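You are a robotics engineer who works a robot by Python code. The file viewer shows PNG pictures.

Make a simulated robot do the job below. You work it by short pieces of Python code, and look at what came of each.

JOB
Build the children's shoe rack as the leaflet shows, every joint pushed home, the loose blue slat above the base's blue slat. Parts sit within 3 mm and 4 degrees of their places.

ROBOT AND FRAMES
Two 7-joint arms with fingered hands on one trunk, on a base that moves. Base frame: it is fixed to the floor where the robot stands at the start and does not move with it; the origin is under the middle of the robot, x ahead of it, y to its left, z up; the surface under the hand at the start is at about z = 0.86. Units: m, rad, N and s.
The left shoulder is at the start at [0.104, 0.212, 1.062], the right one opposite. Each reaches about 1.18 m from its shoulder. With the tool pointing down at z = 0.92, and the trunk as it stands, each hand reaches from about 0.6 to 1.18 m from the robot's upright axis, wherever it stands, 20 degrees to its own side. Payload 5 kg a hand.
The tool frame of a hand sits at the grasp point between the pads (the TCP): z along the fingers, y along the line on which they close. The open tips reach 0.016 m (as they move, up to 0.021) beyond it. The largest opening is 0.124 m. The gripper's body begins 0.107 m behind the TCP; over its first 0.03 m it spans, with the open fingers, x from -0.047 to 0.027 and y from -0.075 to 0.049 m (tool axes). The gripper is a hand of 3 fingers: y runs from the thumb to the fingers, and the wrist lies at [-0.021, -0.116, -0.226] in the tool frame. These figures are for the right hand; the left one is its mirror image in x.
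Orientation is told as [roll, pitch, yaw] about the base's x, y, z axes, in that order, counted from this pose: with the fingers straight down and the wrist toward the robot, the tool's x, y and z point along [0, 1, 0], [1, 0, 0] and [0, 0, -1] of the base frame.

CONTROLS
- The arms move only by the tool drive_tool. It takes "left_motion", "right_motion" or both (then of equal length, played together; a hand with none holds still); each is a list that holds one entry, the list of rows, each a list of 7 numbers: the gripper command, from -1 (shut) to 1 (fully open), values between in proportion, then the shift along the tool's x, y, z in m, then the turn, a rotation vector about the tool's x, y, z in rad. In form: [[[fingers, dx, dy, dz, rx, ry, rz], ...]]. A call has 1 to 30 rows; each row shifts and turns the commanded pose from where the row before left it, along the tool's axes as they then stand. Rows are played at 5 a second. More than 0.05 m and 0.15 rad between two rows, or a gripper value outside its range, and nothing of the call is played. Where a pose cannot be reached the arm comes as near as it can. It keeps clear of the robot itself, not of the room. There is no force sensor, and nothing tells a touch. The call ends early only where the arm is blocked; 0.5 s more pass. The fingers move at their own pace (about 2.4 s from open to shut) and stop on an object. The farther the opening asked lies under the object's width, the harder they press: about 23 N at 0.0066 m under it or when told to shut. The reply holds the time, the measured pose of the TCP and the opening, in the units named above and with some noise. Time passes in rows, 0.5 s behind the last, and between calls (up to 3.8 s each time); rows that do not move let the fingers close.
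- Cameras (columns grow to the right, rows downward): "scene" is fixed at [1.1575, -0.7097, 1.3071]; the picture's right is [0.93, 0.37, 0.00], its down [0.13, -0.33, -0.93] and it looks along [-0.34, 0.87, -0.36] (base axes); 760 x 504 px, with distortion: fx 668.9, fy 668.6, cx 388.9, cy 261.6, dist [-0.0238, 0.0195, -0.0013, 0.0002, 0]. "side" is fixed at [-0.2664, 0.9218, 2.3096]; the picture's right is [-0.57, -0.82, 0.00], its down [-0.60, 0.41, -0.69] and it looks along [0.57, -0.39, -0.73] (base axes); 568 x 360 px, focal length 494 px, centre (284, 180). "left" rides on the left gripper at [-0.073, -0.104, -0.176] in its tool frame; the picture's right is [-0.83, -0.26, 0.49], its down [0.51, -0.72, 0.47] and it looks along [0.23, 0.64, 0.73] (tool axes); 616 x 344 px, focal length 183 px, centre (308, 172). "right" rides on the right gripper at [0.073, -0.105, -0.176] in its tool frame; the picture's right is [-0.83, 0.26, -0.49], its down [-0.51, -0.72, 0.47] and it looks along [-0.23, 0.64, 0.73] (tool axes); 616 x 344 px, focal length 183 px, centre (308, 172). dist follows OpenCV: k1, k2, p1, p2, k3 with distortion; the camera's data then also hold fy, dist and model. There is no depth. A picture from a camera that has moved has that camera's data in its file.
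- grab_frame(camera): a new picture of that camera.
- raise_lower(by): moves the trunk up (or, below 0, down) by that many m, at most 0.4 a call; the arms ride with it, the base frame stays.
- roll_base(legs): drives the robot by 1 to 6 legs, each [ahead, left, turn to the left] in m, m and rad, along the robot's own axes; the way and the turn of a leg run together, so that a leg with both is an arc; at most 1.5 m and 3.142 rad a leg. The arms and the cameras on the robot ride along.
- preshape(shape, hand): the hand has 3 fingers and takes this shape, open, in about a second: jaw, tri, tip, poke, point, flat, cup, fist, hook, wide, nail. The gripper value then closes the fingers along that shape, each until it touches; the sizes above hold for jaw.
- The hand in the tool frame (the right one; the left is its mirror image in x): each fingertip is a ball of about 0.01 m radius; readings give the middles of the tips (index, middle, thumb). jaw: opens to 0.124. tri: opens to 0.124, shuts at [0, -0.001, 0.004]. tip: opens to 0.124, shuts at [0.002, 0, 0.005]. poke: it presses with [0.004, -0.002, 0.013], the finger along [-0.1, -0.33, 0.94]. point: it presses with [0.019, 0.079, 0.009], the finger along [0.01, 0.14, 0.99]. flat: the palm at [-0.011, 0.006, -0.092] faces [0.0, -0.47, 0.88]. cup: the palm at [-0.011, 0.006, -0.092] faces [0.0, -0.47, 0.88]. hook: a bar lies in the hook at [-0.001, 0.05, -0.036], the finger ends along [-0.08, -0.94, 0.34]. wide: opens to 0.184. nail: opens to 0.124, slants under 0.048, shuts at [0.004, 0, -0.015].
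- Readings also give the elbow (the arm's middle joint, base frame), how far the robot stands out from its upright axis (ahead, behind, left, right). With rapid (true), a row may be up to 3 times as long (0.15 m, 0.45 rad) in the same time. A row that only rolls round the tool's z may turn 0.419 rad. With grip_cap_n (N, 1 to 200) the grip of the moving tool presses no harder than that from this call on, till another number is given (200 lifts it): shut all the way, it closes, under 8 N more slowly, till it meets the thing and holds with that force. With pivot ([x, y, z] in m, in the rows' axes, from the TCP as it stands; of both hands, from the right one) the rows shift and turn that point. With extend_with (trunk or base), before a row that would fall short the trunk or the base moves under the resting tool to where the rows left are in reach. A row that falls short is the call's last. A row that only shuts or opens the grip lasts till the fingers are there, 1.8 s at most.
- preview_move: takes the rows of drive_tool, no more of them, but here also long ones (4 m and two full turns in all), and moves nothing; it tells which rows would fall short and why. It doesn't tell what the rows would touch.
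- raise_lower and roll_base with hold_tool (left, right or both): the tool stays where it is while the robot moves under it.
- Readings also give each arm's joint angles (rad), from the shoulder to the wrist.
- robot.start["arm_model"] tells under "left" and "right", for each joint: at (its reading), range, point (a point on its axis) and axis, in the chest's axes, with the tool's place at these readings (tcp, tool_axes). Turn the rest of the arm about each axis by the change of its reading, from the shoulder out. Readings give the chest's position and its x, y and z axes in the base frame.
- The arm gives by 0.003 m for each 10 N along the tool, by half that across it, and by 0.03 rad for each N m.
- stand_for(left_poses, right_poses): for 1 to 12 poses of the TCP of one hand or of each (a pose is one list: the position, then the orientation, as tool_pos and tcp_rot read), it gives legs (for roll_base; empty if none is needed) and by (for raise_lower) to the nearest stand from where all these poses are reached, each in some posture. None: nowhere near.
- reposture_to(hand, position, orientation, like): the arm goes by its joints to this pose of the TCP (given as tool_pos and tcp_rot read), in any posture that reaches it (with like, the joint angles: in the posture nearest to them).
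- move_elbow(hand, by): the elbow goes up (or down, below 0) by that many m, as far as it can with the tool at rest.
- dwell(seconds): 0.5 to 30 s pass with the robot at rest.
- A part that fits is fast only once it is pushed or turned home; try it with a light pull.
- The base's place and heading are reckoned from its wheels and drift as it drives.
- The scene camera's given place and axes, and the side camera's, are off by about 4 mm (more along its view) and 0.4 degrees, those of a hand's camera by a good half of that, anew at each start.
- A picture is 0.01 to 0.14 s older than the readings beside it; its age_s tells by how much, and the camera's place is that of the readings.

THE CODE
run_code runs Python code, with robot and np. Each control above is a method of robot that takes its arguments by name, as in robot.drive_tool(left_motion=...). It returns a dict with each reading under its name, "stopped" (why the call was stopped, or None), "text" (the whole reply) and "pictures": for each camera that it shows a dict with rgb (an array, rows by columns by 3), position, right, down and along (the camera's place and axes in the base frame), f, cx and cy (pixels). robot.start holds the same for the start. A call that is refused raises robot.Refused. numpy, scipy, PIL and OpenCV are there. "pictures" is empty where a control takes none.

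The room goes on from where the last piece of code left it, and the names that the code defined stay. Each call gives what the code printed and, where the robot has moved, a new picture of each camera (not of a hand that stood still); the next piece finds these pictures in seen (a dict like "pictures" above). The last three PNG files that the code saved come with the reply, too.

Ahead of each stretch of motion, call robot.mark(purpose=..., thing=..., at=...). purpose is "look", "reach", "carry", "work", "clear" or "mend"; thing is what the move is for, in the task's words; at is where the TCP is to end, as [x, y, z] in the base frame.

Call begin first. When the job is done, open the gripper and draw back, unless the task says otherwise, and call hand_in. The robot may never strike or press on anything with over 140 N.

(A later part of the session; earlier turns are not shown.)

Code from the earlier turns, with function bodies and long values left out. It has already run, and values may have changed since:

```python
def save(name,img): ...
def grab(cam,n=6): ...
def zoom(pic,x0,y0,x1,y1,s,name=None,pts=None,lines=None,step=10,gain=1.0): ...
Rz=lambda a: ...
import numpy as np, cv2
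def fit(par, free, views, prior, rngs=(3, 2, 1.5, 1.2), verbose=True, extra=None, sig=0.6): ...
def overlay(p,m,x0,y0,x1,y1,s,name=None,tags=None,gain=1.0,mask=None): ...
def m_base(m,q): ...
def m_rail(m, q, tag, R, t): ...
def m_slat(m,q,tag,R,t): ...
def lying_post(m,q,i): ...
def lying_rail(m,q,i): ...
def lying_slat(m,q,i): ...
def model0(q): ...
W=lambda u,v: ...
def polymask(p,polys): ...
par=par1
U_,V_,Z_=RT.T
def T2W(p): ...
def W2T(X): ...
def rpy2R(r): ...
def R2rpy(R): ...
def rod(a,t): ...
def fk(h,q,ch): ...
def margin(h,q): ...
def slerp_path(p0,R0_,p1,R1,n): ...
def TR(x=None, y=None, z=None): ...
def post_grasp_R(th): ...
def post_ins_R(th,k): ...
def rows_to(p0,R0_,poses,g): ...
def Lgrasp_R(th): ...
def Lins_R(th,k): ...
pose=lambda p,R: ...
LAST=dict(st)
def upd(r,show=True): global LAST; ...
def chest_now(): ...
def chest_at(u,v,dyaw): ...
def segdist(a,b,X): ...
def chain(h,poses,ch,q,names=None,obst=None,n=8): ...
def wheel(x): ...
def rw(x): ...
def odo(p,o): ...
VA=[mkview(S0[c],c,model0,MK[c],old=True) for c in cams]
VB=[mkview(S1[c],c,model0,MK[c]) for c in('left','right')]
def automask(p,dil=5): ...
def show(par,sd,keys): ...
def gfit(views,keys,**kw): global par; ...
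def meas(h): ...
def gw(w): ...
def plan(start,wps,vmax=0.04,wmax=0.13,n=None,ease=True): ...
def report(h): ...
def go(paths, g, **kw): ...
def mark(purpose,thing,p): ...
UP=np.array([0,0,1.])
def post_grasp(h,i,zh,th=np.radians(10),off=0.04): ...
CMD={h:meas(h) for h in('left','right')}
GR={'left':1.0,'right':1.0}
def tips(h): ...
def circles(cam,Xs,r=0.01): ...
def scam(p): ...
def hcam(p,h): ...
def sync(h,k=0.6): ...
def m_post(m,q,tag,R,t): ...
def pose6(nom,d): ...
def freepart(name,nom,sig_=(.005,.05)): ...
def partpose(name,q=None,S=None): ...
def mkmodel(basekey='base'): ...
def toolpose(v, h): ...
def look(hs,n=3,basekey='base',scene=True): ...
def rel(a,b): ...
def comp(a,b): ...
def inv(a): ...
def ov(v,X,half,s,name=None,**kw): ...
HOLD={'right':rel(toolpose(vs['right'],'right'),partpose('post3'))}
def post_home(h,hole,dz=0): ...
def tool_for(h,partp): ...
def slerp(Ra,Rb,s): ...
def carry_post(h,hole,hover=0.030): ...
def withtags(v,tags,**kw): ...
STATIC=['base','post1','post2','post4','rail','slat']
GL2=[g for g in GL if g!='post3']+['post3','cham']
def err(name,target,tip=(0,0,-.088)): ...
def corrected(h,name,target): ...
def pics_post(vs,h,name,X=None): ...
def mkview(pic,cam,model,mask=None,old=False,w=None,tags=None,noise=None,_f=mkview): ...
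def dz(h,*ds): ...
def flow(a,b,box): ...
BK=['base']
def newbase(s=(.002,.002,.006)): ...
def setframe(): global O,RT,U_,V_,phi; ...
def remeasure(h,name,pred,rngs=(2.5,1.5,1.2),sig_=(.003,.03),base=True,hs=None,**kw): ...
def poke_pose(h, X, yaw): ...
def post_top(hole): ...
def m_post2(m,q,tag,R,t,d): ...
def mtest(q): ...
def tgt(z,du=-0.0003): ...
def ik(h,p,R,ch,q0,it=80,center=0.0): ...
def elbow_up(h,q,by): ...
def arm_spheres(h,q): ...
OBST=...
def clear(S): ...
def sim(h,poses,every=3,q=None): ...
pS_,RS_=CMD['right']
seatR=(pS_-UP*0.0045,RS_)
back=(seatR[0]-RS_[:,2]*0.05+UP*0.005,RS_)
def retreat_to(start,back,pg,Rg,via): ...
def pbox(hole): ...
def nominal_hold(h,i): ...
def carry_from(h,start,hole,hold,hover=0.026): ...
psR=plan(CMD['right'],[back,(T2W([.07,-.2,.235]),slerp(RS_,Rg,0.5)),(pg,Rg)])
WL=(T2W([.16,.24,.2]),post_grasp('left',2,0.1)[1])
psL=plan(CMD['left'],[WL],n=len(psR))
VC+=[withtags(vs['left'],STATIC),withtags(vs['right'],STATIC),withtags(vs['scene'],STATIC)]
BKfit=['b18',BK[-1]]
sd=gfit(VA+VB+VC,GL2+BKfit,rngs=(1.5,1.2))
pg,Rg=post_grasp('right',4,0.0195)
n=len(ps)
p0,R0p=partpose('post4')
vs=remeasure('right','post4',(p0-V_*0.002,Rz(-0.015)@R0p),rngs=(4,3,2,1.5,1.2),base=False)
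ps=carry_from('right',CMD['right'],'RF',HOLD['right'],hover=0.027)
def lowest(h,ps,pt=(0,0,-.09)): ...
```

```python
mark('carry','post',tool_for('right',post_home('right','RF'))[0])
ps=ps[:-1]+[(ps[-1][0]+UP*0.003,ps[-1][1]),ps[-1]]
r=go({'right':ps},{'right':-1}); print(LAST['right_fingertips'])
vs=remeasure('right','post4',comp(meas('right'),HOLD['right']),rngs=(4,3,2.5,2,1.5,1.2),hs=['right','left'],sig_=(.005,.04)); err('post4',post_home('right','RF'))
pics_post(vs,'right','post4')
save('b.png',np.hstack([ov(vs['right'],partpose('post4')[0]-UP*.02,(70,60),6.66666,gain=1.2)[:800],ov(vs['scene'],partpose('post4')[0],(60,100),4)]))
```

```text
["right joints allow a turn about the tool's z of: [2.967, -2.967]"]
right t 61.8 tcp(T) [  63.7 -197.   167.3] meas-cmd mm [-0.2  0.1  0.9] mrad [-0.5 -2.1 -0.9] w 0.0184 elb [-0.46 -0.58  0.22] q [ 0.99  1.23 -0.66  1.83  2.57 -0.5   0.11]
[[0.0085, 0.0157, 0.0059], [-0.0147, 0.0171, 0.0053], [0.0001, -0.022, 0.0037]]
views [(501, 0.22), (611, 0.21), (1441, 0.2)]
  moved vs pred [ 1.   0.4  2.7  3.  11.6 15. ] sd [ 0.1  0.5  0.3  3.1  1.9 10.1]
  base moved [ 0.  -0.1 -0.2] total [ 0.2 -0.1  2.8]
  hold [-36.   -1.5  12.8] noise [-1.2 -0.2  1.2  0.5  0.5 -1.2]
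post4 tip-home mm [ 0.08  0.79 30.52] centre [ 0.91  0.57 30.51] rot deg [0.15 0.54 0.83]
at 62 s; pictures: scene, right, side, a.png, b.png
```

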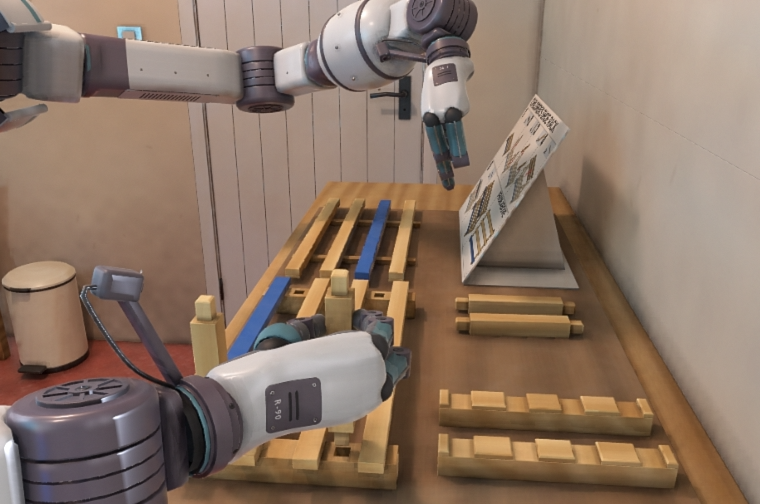

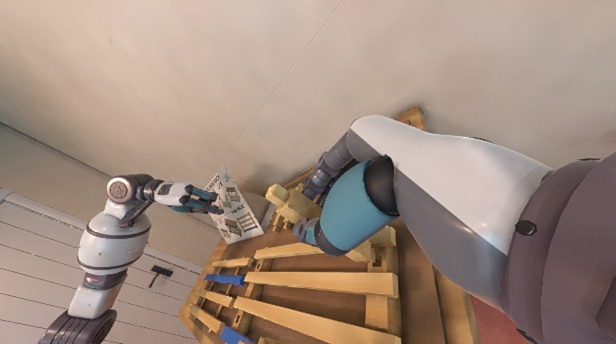

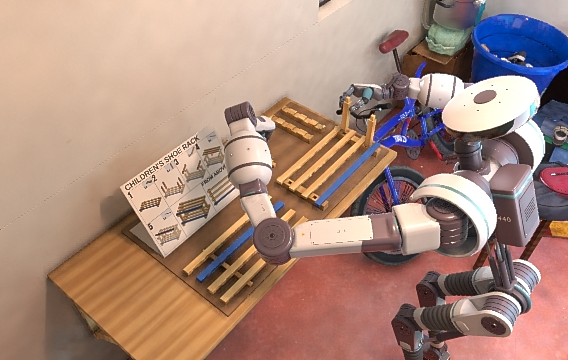

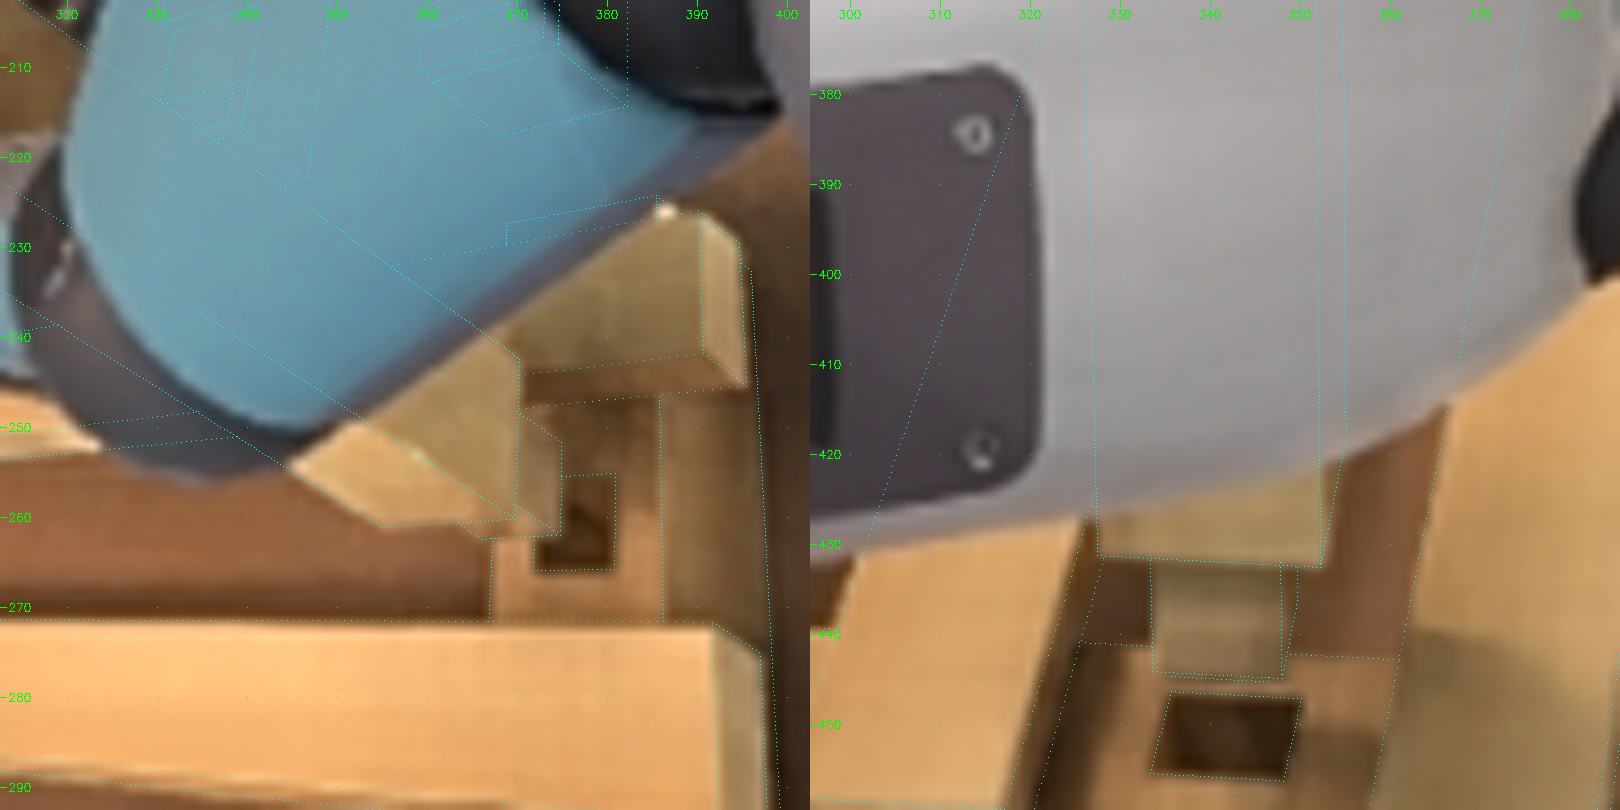

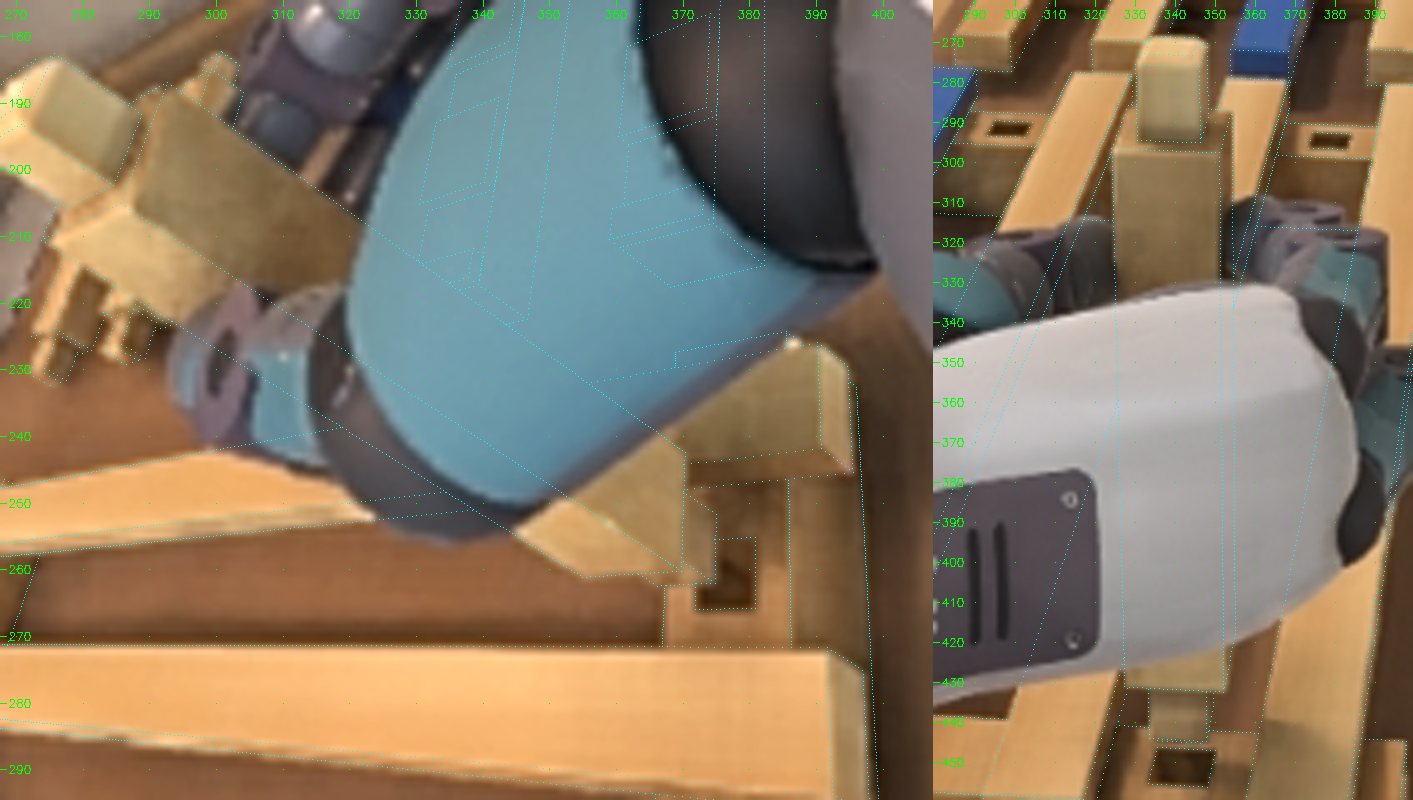

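```python
def insert_post(h,name,hole,over=0.004):
    mark('work','post',tool_for(h,post_home(h,hole))[0])
    f=lambda z:corrected(h,name,(post_home(h,hole,z)[0]-U_*0.0003,post_home(h,hole,z)[1]))
    ps=plan(CMD[h],[f(.023),f(-over)],vmax=0.005,ease=False)
    return go({h:ps+[ps[-1]]},{h:-1})
r=insert_post('right','post4','RF'); print(LAST['right_fingertips'])
vs=remeasure('right','post4',post_home('right','RF'),rngs=(3,2,1.5,1.2),hs=['right','left']); err('post4',post_home('right','RF')); sG=vs['scene']['pic']
pics_post(vs,'right','post4')
r=go({'right':dz('right',.003,.0055)},{'right':-1}); print(LAST['right_fingertips'])
sH=grab('scene',3)
for nm,b in dict(posttop=(324,300,354,335),s4end=(350,462,402,495),Lend=(385,275,420,322),hand=(265,405,322,455)).items(): print(nm,flow(sG,sH,b))
save('b.png',np.hstack([zoom(p,290,285,420,500,4.4) for p in(sG,sH)]))
```

```text
["right joints allow a turn about the tool's z of: [3.142, -2.967]"]
right t 63.5 tcp(T) [  61.9 -196.3  135.2] meas-cmd mm [-0.4  1.1  3.2] mrad [ 4.1 -7.7 -0.4] w 0.018 elb [-0.47 -0.57  0.18] q [ 0.85  1.16 -0.52  1.81  2.48 -0.52  0.12]
[[0.0085, 0.0157, 0.0059], [-0.0147, 0.0171, 0.0053], [0.0003, -0.0219, 0.0029]]
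views [(555, 0.23), (614, 0.21), (1467, 0.2)]
  moved vs pred [-0.4  0.6 -0.1  3.4  0.   5.3] sd [ 0.3  0.5  0.3  4.8  3.7 10.7]
  base moved [-0.1 -0.   0.6] total [ 0.1 -0.1  3.4]
  hold [-35.   -1.1  12.6] noise [-1.4 -0.4  0.3 -0.1  1.2 -0.4]
post4 tip-home mm [-0.39  0.85 -0.07] centre [-0.38  0.56 -0.07] rot deg [0.19 0.   0.27]
["right joints allow a turn about the tool's z of: [3.142, -2.967]"]
right t 64.1 tcp(T) [  64.  -196.8  136.2] meas-cmd mm [ 1.8  0.7 -1.3] mrad [ 5.1 -1.7  5.5] w 0.018 elb [-0.47 -0.57  0.18] q [ 0.85  1.16 -0.53  1.81  2.47 -0.52  0.13]
[[0.0085, 0.0157, 0.0059], [-0.0147, 0.0171, 0.0053], [0.0003, -0.0219, 0.0029]]
posttop (0.53, -0.12, 0.994)
s4end (-0.12, -0.05, 0.999)
Lend (0.0, -0.0, 1.0)
hand (0.5, -0.84, 0.999)
at 64 s; pictures: scene, right, side, a.png, b.png
```

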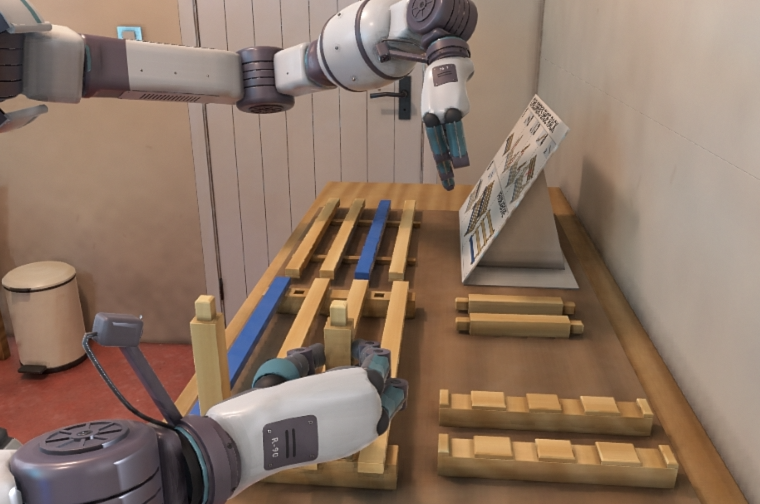

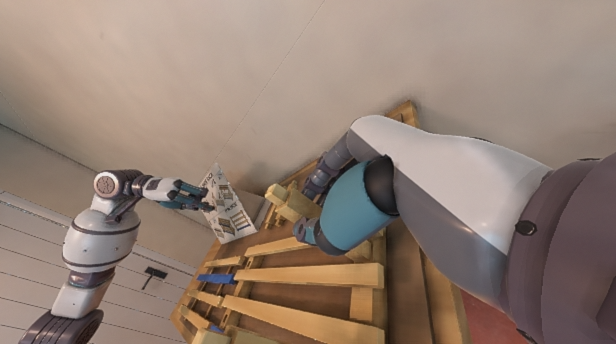

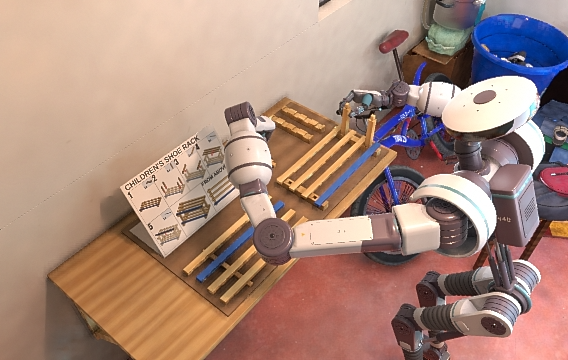

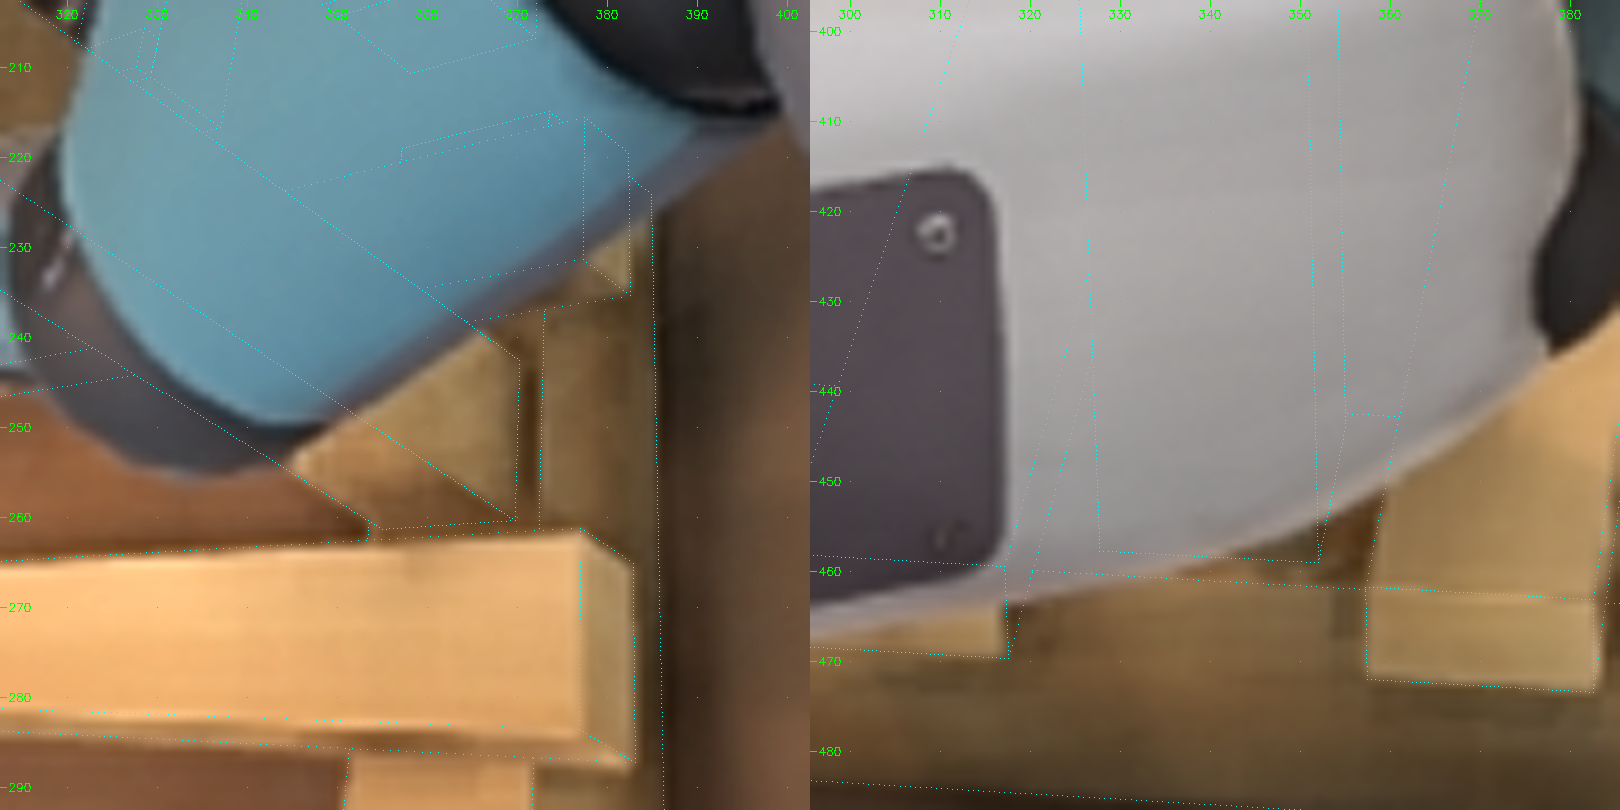

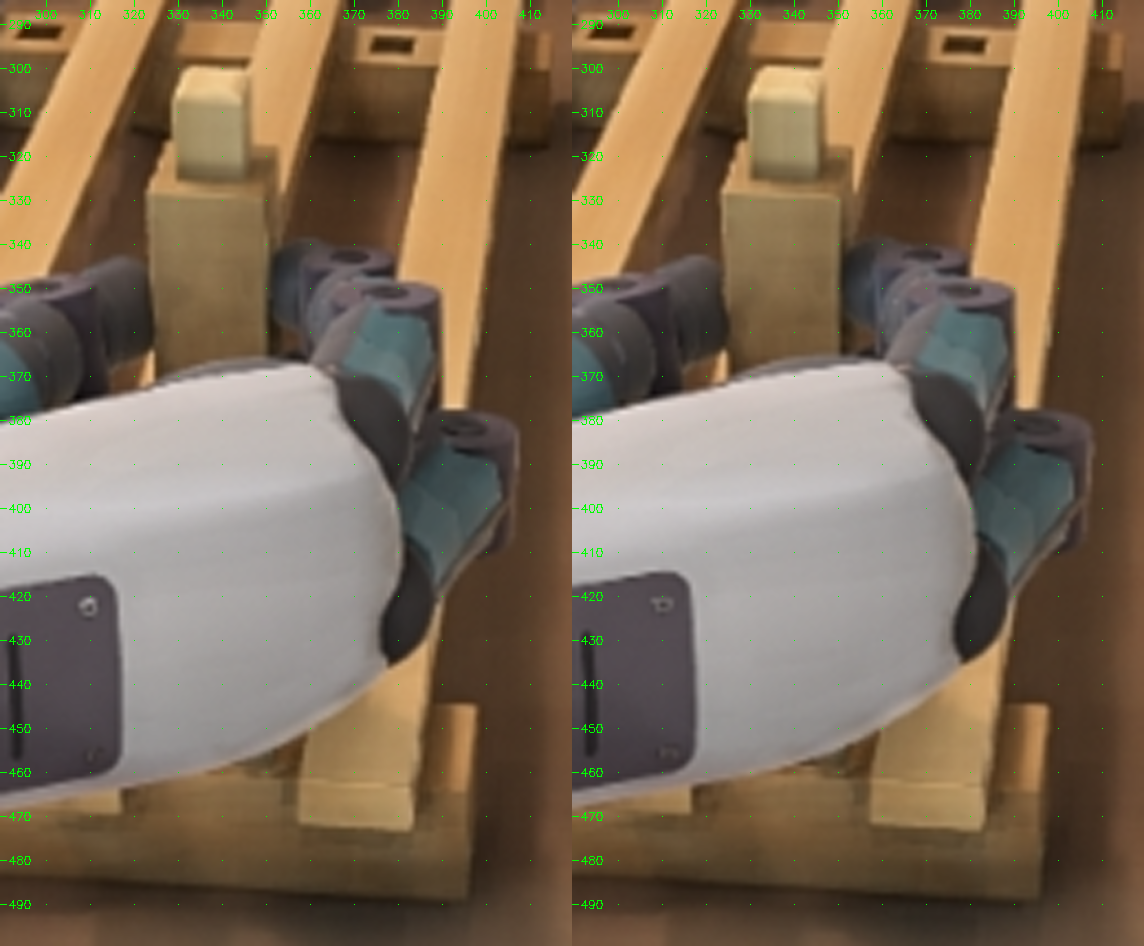

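```python
r=go({'right':dz('right',.002)},{'right':-1}); print(LAST['right_fingertips'])
sI=grab('scene',3)
B4=dict(posttop=(324,300,354,335),s4end=(350,462,402,495),Lend=(385,275,420,322),hand=(265,405,322,455),RN=(186,292,225,335))
for nm,b in B4.items(): print(nm,flow(sH,sI,b))
```

```text
["right joints allow a turn about the tool's z of: [3.142, -2.967]"]
right t 64.8 tcp(T) [  62.9 -196.1  140.1] meas-cmd mm [0.6 1.4 0.6] mrad [ 2.1 -2.7  3.6] w 0.0185 elb [-0.47 -0.57  0.18] q [ 0.86  1.16 -0.53  1.82  2.47 -0.51  0.13]
[[0.0091, 0.0162, 0.0054], [-0.0147, 0.0171, 0.0053], [0.0003, -0.0219, 0.0029]]
posttop (-0.61, -2.8, 0.981)
s4end (0.16, -0.02, 0.998)
Lend (-0.02, -0.06, 1.0)
hand (-0.44, -3.75, 0.998)
RN (-0.03, -0.02, 0.989)
at 65 s; pictures: scene, side
```

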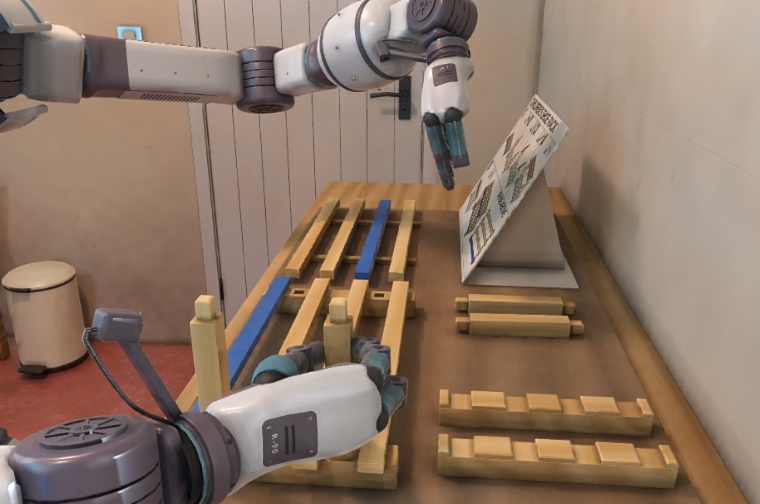

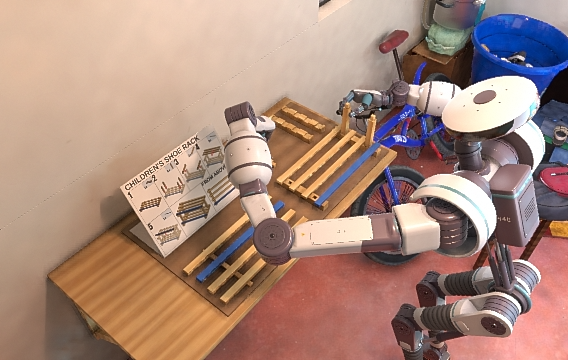

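```python
r=go({'right':dz('right',-.004,-.0065,-.0065)},{'right':-1})
pS_,RS_=CMD['right']; back=(pS_-RS_[:,2]*0.07+UP*0.005,RS_)
mark('clear','post',back[0])
r=go({'right':dz('right',0)},{'right':gw(.05)})
OBST['RF']=pbox('RF')
r=upd(robot.preshape(shape='jaw',hand='left'),False); print(LAST['left_fingertips'],LAST['left_gripper_width'],LAST['time_s']); GR['left']=1.0
sync('left',0.6)
pg,Rg=post_grasp('left',2,0.065)
mark('reach','post',post_grasp('left',2,0.0195)[0])
psL=plan(CMD['left'],[(pg+UP*0.04,Rg),(pg,Rg)],vmax=0.025); psR=plan(CMD['right'],[back],vmax=0.02)
sim('left',psL+[post_grasp('left',2,0.0195)],0)
r=go({'left':psL+[psL[-1]],'right':psR},{'left':gw(.046),'right':gw(.05)}); print(LAST['left_fingertips'])
vs=remeasure('right','post4',post_home('right','RF'),hs=['right','left']); err('post4',post_home('right','RF'))
print((par[vs['left']['nk']]*1000).round(1))
save('a.png',np.hstack([ov(vs['left'],partpose('post2')[0]-U_*.02,80,5,gain=1.2),ov(vs['scene'],partpose('post4')[0]-U_*.06,(110,100),4)]))
```

```text
["right joints allow a turn about the tool's z of: [3.142, -2.967]"]
right t 65.6 tcp(T) [  63.8 -198.   137. ] meas-cmd mm [ 1.5 -0.5  4. ] mrad [ 4.1 -6.7  0.6] w 0.0186 elb [-0.47 -0.57  0.18] q [ 0.85  1.16 -0.52  1.81  2.47 -0.52  0.12]
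["right joints allow a turn about the tool's z of: [3.142, -2.967]"]
right t 67.2 tcp(T) [  61.7 -196.7  133.2] meas-cmd mm [-0.6  0.8  0.2] mrad [ 2.1 -1.7  2.6] w 0.0499 elb [-0.47 -0.57  0.18] q [ 0.84  1.16 -0.52  1.81  2.47 -0.52  0.12]
[[-0.0088, 0.0633, 0.0063], [0.0153, 0.0677, 0.0054], [-0.0011, -0.0666, 0.0038]] 0.1146 68.1
left 11 rows; worst clearance 0.025 fore/leaf2 row 10 max err 0.0000
["left joints allow a turn about the tool's z of: [2.094, -3.665]", "right joints allow a turn about the tool's z of: [2.967, -2.094]"]
left t 71.0 tcp(T) [227.  140.6  66.2] meas-cmd mm [1.1 0.2 1.2] mrad [3.  0.6 2.6] w 0.045 elb [-0.15  0.51  0.24] q [ 1.73  0.56 -1.18  1.32  1.65 -1.17 -0.96]
right t 71.0 tcp(T) [  62.6 -266.1  151.3] meas-cmd mm [0.4 0.2 0.5] mrad [ 5.1 -3.7  3.5] w 0.0499 elb [-0.49 -0.57  0.18] q [ 0.75  1.17 -0.35  1.73  2.5  -0.67  0.11]
[[-0.0091, 0.0332, 0.005], [0.0158, 0.0329, 0.0051], [0.0002, -0.0339, 0.0029]]
views [(474, 0.21), (674, 0.25), (1444, 0.22)]
  moved vs pred [-0.5 -0.2  0.9  4.7 -0.2  8.9] sd [ 0.2  0.9  0.4 12.   2.8 10. ]
  base moved [-0.2 -0.2 -1.7] total [-0.1 -0.2  1.7]
  hold [-36.9  -1.3  82.7] noise [-1.2  0.1  0.7 -0.9  1.8 -0.6]
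post4 tip-home mm [0.09 0.39 0.89] centre [ 0.07 -0.03  0.89] rot deg [ 0.27 -0.01  0.61]
[-1.1  1.1 -0.1 -2.5 -0.1  0.6]
at 71 s; pictures: scene, right, left, side, a.png
```

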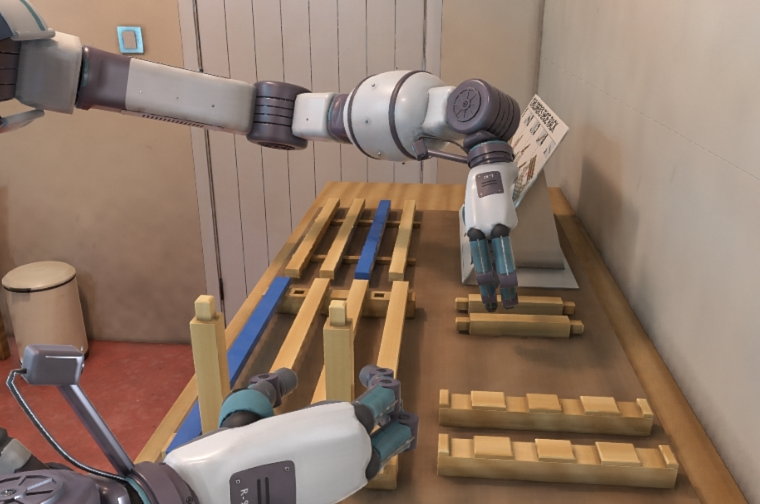

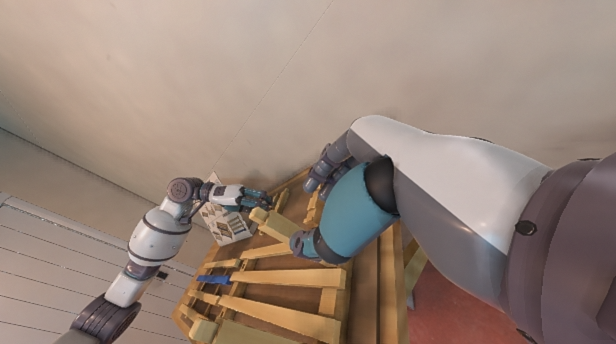

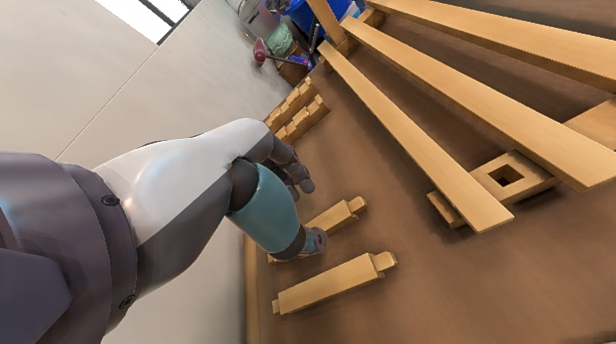

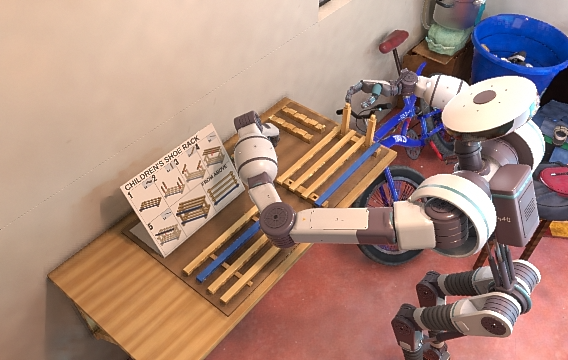

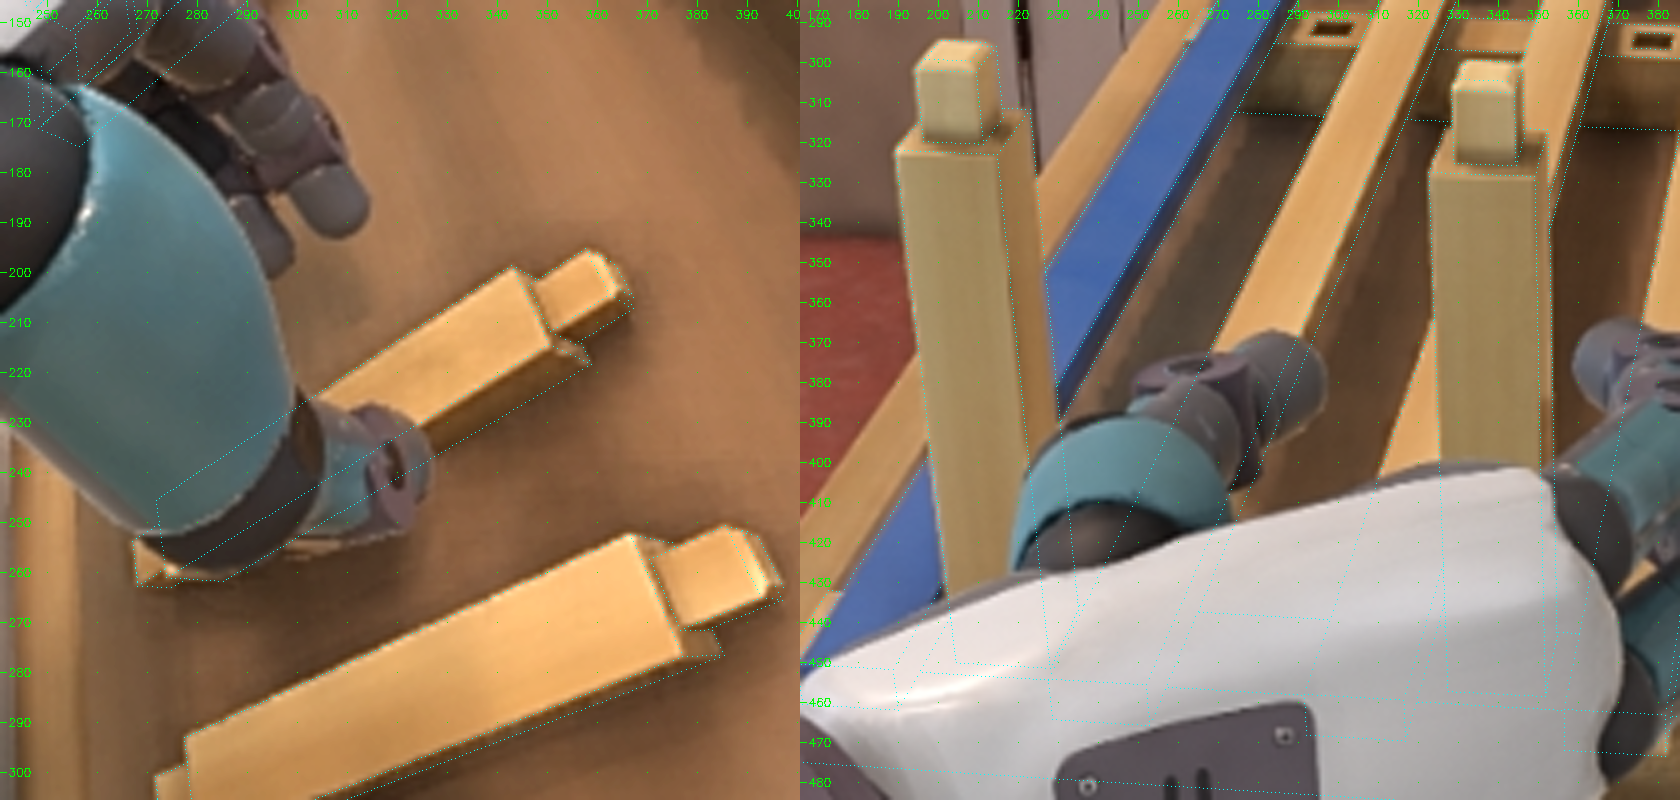

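```python
print('post4 vs seated',flow(sG,vs['scene']['pic'],(324,300,354,335)))
for k_ in('leaf1','leaf2','leaf3'): OBST.pop(k_,None)
def clear(S):
    best=(9,'')
    for c,r_,nm in S:
        c=W2T(c)
        for k,(lo,hi) in OBST.items():
            d=np.linalg.norm(c-np.clip(c,lo,hi))-r_
            if d<best[0]: best=(d,nm+'/'+k)
        e=np.array([.501,0,.865]); a=np.array([.188,0,.004]); s_=np.clip((c-a)@e,0,.3); X=a+e*s_; X[1]=np.clip(c[1],.308,.73); d=np.linalg.norm(c-X)-r_
        if d<best[0]: best=(d,nm+'/leaflet')
    return best
ST2=['base','post1','post2','rail','slat']
VC+=[withtags(vs['left'],ST2),withtags(vs['scene'],ST2)]; BKfit.append(BK[-1])
sd=gfit(VA+VB+VC,GL2+BKfit,rngs=(1.5,1.2)); show(par,sd,[BK[-1],'zt','c_right','c_left','c_scene','post2','post1',vs['left']['nk']]); setframe()
sync('left',0.5)
pg,Rg=post_grasp('left',2,0.0198)
ps=plan(CMD['left'],[(pg,Rg)],vmax=0.016); sim('left',ps,0); n=len(ps)
r=go({'left':ps+[ps[-1]]},{'left':[gw(.046)]*n+[-1]}); print(LAST['left_fingertips'])
assert 0.012<LAST['left_gripper_width']<0.025
p0,R0p=partpose('post2')
vs=remeasure('left','post2',(p0+V_*0.001,R0p),rngs=(4,3,2,1.5,1.2),base=False); print(HOLD['left'][1])
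save('b.png',np.hstack([ov(vs['left'],partpose('post2')[0]-U_*.02,65,5.5,gain=1.1),ov(vs['scene'],partpose('post2')[0],(75,65),5.5)]))
ps=carry_from('left',CMD['left'],'LN',HOLD['left'],hover=0.026); sim('left',ps+[(ps[-1][0]-UP*.03,ps[-1][1])],3); print(lowest('left',ps))
```

```text
post4 vs seated (-0.32, -0.03, 0.98)
views [(1869, 0.22), (391, 0.13), (1136, 0.2), (811, 0.15), (1109, 0.19), (714, 0.18), (565, 0.26), (375, 0.18), (449, 0.18), (330, 0.19), (478, 0.2), (1741, 0.23), (577, 0.19), (842, 0.23), (1371, 0.23), (649, 0.21), (1262, 0.2)]
b50 [ 0.8087 -0.0564  0.2884] +- [0.0005 0.0005 0.0013]
zt 0.8698014574582555 +- [0.0007]
c_right [-0.0007  0.0016  0.002   0.0035  0.0001  0.0028] +- [0.0006 0.0005 0.0008 0.001  0.0012 0.0012]
c_left [-0.0007  0.0011 -0.0019  0.0054  0.002  -0.0012] +- [0.0007 0.0007 0.0007 0.0013 0.0013 0.0013]
c_scene [ 0.0017 -0.     -0.0013 -0.002   0.0061 -0.0024] +- [0.0017 0.0008 0.0016 0.0004 0.0015 0.0007]
post2 [1.0232 0.1554 0.3134] +- [0.0006 0.0006 0.0026]
post1 [1.0041 0.2196 0.2844] +- [0.0006 0.0006 0.0023]
n52 [-0.0007  0.0008 -0.0001 -0.0018  0.      0.0005] +- [0.0006 0.0006 0.0005 0.0013 0.0015 0.0013]
left 5 rows; worst clearance 0.053 fore/leaflet row 4 max err 0.0000
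["left joints allow a turn about the tool's z of: [2.094, -3.665]"]
left t 73.8 tcp(T) [226.1 140.1  19.9] meas-cmd mm [ 0.2 -1.   0.1] mrad [-5.1  3.4  0.4] w 0.0188 elb [-0.16  0.51  0.22] q [ 1.67  0.56 -1.17  1.3   1.63 -1.13 -1.  ]
[[-0.0086, 0.0158, 0.0053], [0.0147, 0.0162, 0.0046], [-0.0003, -0.0228, 0.0038]]
views [(641, 0.19), (1418, 0.21)]
  moved vs pred [ -0.3   0.7   0.2   1.4   0.  -13.8] sd [ 0.3  0.3  0.2 15.   2.8  3.2]
  hold [36.  -2.6 15.4] noise [-1.4  0.4 -0.3 -0.6 -1.2  1.1]
[[ 0.1718  0.0151 -0.985 ]
 [ 0.0063 -0.9999 -0.0143]
 [-0.9851 -0.0037 -0.1719]]
2 tcp [0.22  0.142 0.096] e0.000 q [ 1.74  0.58 -1.14  1.34  1.67 -1.2  -0.91] m0.80 dq0.05 elb [-0.16  0.52  0.25] clr 0.087 fore/leaflet
5 tcp [0.178 0.151 0.155] e0.000 q [ 1.71  0.68 -1.05  1.45  1.81 -1.18 -0.63] m0.83 dq0.10 elb [-0.18  0.56  0.25] clr 0.122 fore/leaflet
8 tcp [0.134 0.16  0.185] e0.000 q [ 1.63  0.79 -0.98  1.59  1.93 -1.05 -0.34] m0.92 dq0.09 elb [-0.22  0.6   0.24] clr 0.142 elbow/slats
11 tcp [0.089 0.169 0.199] e0.000 q [ 1.51  0.93 -0.93  1.76  2.01 -0.85 -0.07] m0.75 dq0.09 elb [-0.28  0.65  0.22] clr 0.161 elbow/table
14 tcp [0.043 0.178 0.198] e0.000 q [ 1.37  1.08 -0.91  1.95  2.07 -0.59  0.18] m0.57 dq0.09 elb [-0.35  0.69  0.22] clr 0.144 fore/slats
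17 tcp [-0.004  0.188  0.197] e0.000 q [ 1.26  1.24 -0.95  2.14  2.09 -0.27  0.45] m0.38 dq0.11 elb [-0.41  0.73  0.25] clr 0.142 fore/slats
20 tcp [-0.056  0.199  0.177] e0.000 q [ 1.13  1.37 -1.01  2.3   2.03  0.    0.66] m0.22 dq0.18 elb [-0.46  0.75  0.28] clr 0.112 fore/slats
22 tcp [-0.058  0.199  0.134] e0.000 q [ 0.78  1.28 -0.7   2.25  2.   -0.06  0.58] m0.26 dq0.21 elb [-0.48  0.74  0.22] clr 0.071 fore/slats
left 23 rows; worst clearance 0.060 fore/leaflet row 0 max err 0.0002
[0.025, 0.053, 0.083, 0.101, 0.11, 0.114, 0.116, 0.116, 0.114, 0.111, 0.107, 0.102, 0.094, 0.088, 0.082, 0.077, 0.073, 0.07, 0.068, 0.067, 0.049, 0.036]
at 74 s; pictures: scene, left, side, b.png
```

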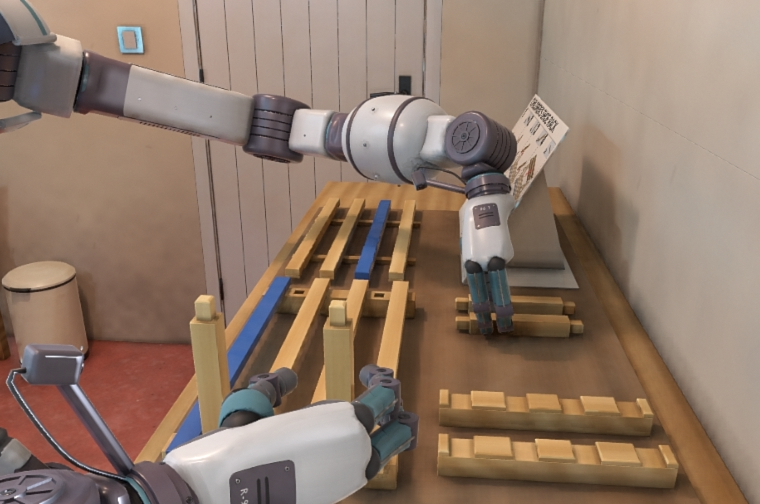

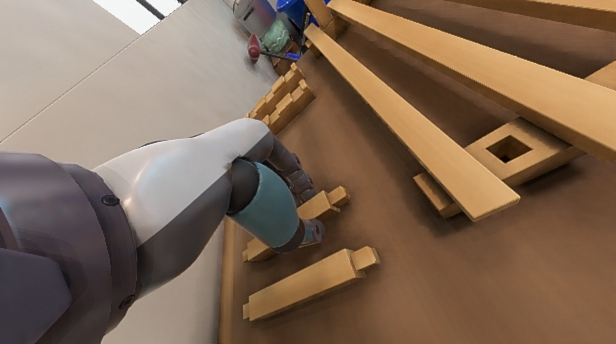

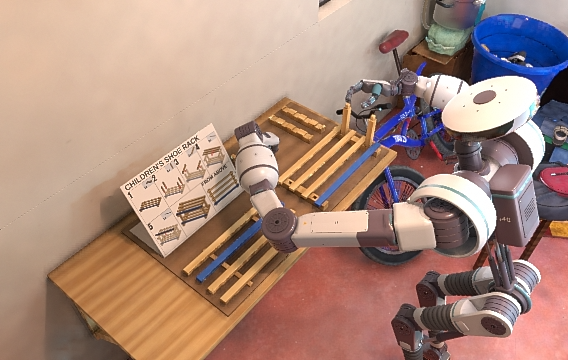

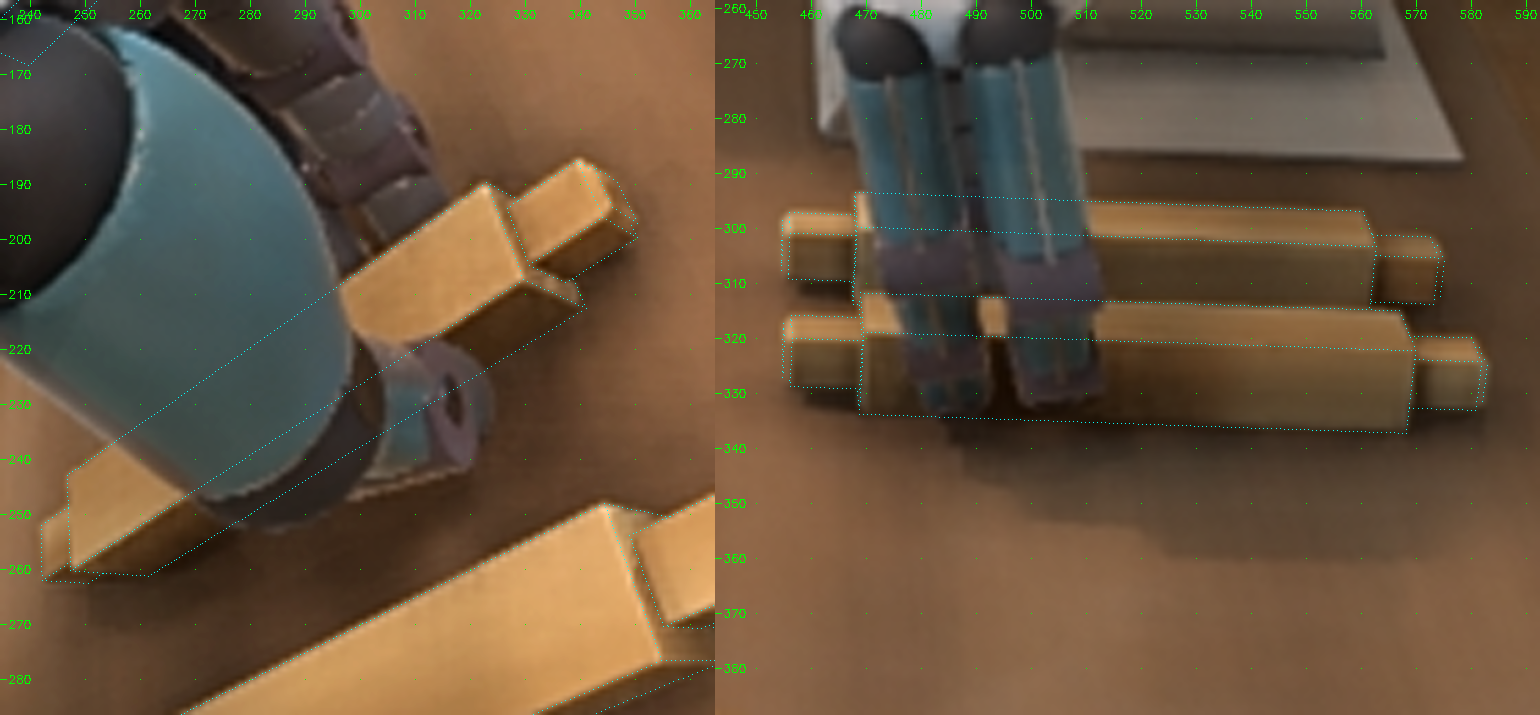

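```python
ps=ps[:-1]+[(ps[-1][0]+UP*0.003,ps[-1][1]),ps[-1],ps[-1]]
t=robot.preview_move(left_motion=[rows_to(*CMD['left'],ps+[(ps[-1][0]-UP*.03,ps[-1][1])],-1)])['text']; print(t); assert 'every row is in reach' in t
mark('carry','post',tool_for('left',post_home('left','LN'))[0])
r=go({'left':ps},{'left':-1}); print(LAST['left_fingertips'])
vs=remeasure('left','post2',comp(meas('left'),HOLD['left']),rngs=(4,3,2.5,2,1.5,1.2),hs=['right','left'],sig_=(.005,.04)); err('post2',post_home('left','LN'))
pics_post(vs,'left','post2')
save('b.png',np.hstack([ov(vs['left'],partpose('post2')[0]-UP*.02,(70,60),6.66666,gain=1.2)[:800],ov(vs['scene'],partpose('post2')[0],(50,80),5)]))
```

```text
every row is in reach
left fingertips at the last pose, as now bent (base frame): [[0.714, 0.116, 1.01], [0.712, 0.12, 0.988], [0.675, 0.108, 1.003]]
["left joints allow a turn about the tool's z of: [0.0, 0.0]"]
left t 78.9 tcp(T) [-59.  199.3 163.1] meas-cmd mm [-1.   0.4 -0.6] mrad [-8.  -0.3 -1.5] w 0.0167 elb [-0.48  0.74  0.25] q [ 0.91  1.33 -0.81  2.28  2.11 -0.03  0.53]
[[-0.0075, 0.0149, 0.0051], [0.0147, 0.0162, 0.0046], [-0.0003, -0.0228, 0.0038]]
views [(474, 0.21), (439, 0.19), (1408, 0.22)]
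  moved vs pred [ -0.4  -0.7  -1.7   2.    8.6 -11.5] sd [ 0.2  0.6  0.3  6.9  3.5 14.2]
  base moved [-0.   0.2 -0.2] total [-0.1  0.   1.6]
  hold [38.1 -3.5 15.9] noise [ 0.6 -0.2  0.5  0.8 -0.1 -1.1]
post2 tip-home mm [-2.32 -1.37 23.82] centre [-1.58 -0.85 23.81] rot deg [-0.34  0.48 -0.73]
at 79 s; pictures: scene, left, side, a.png, b.png
```

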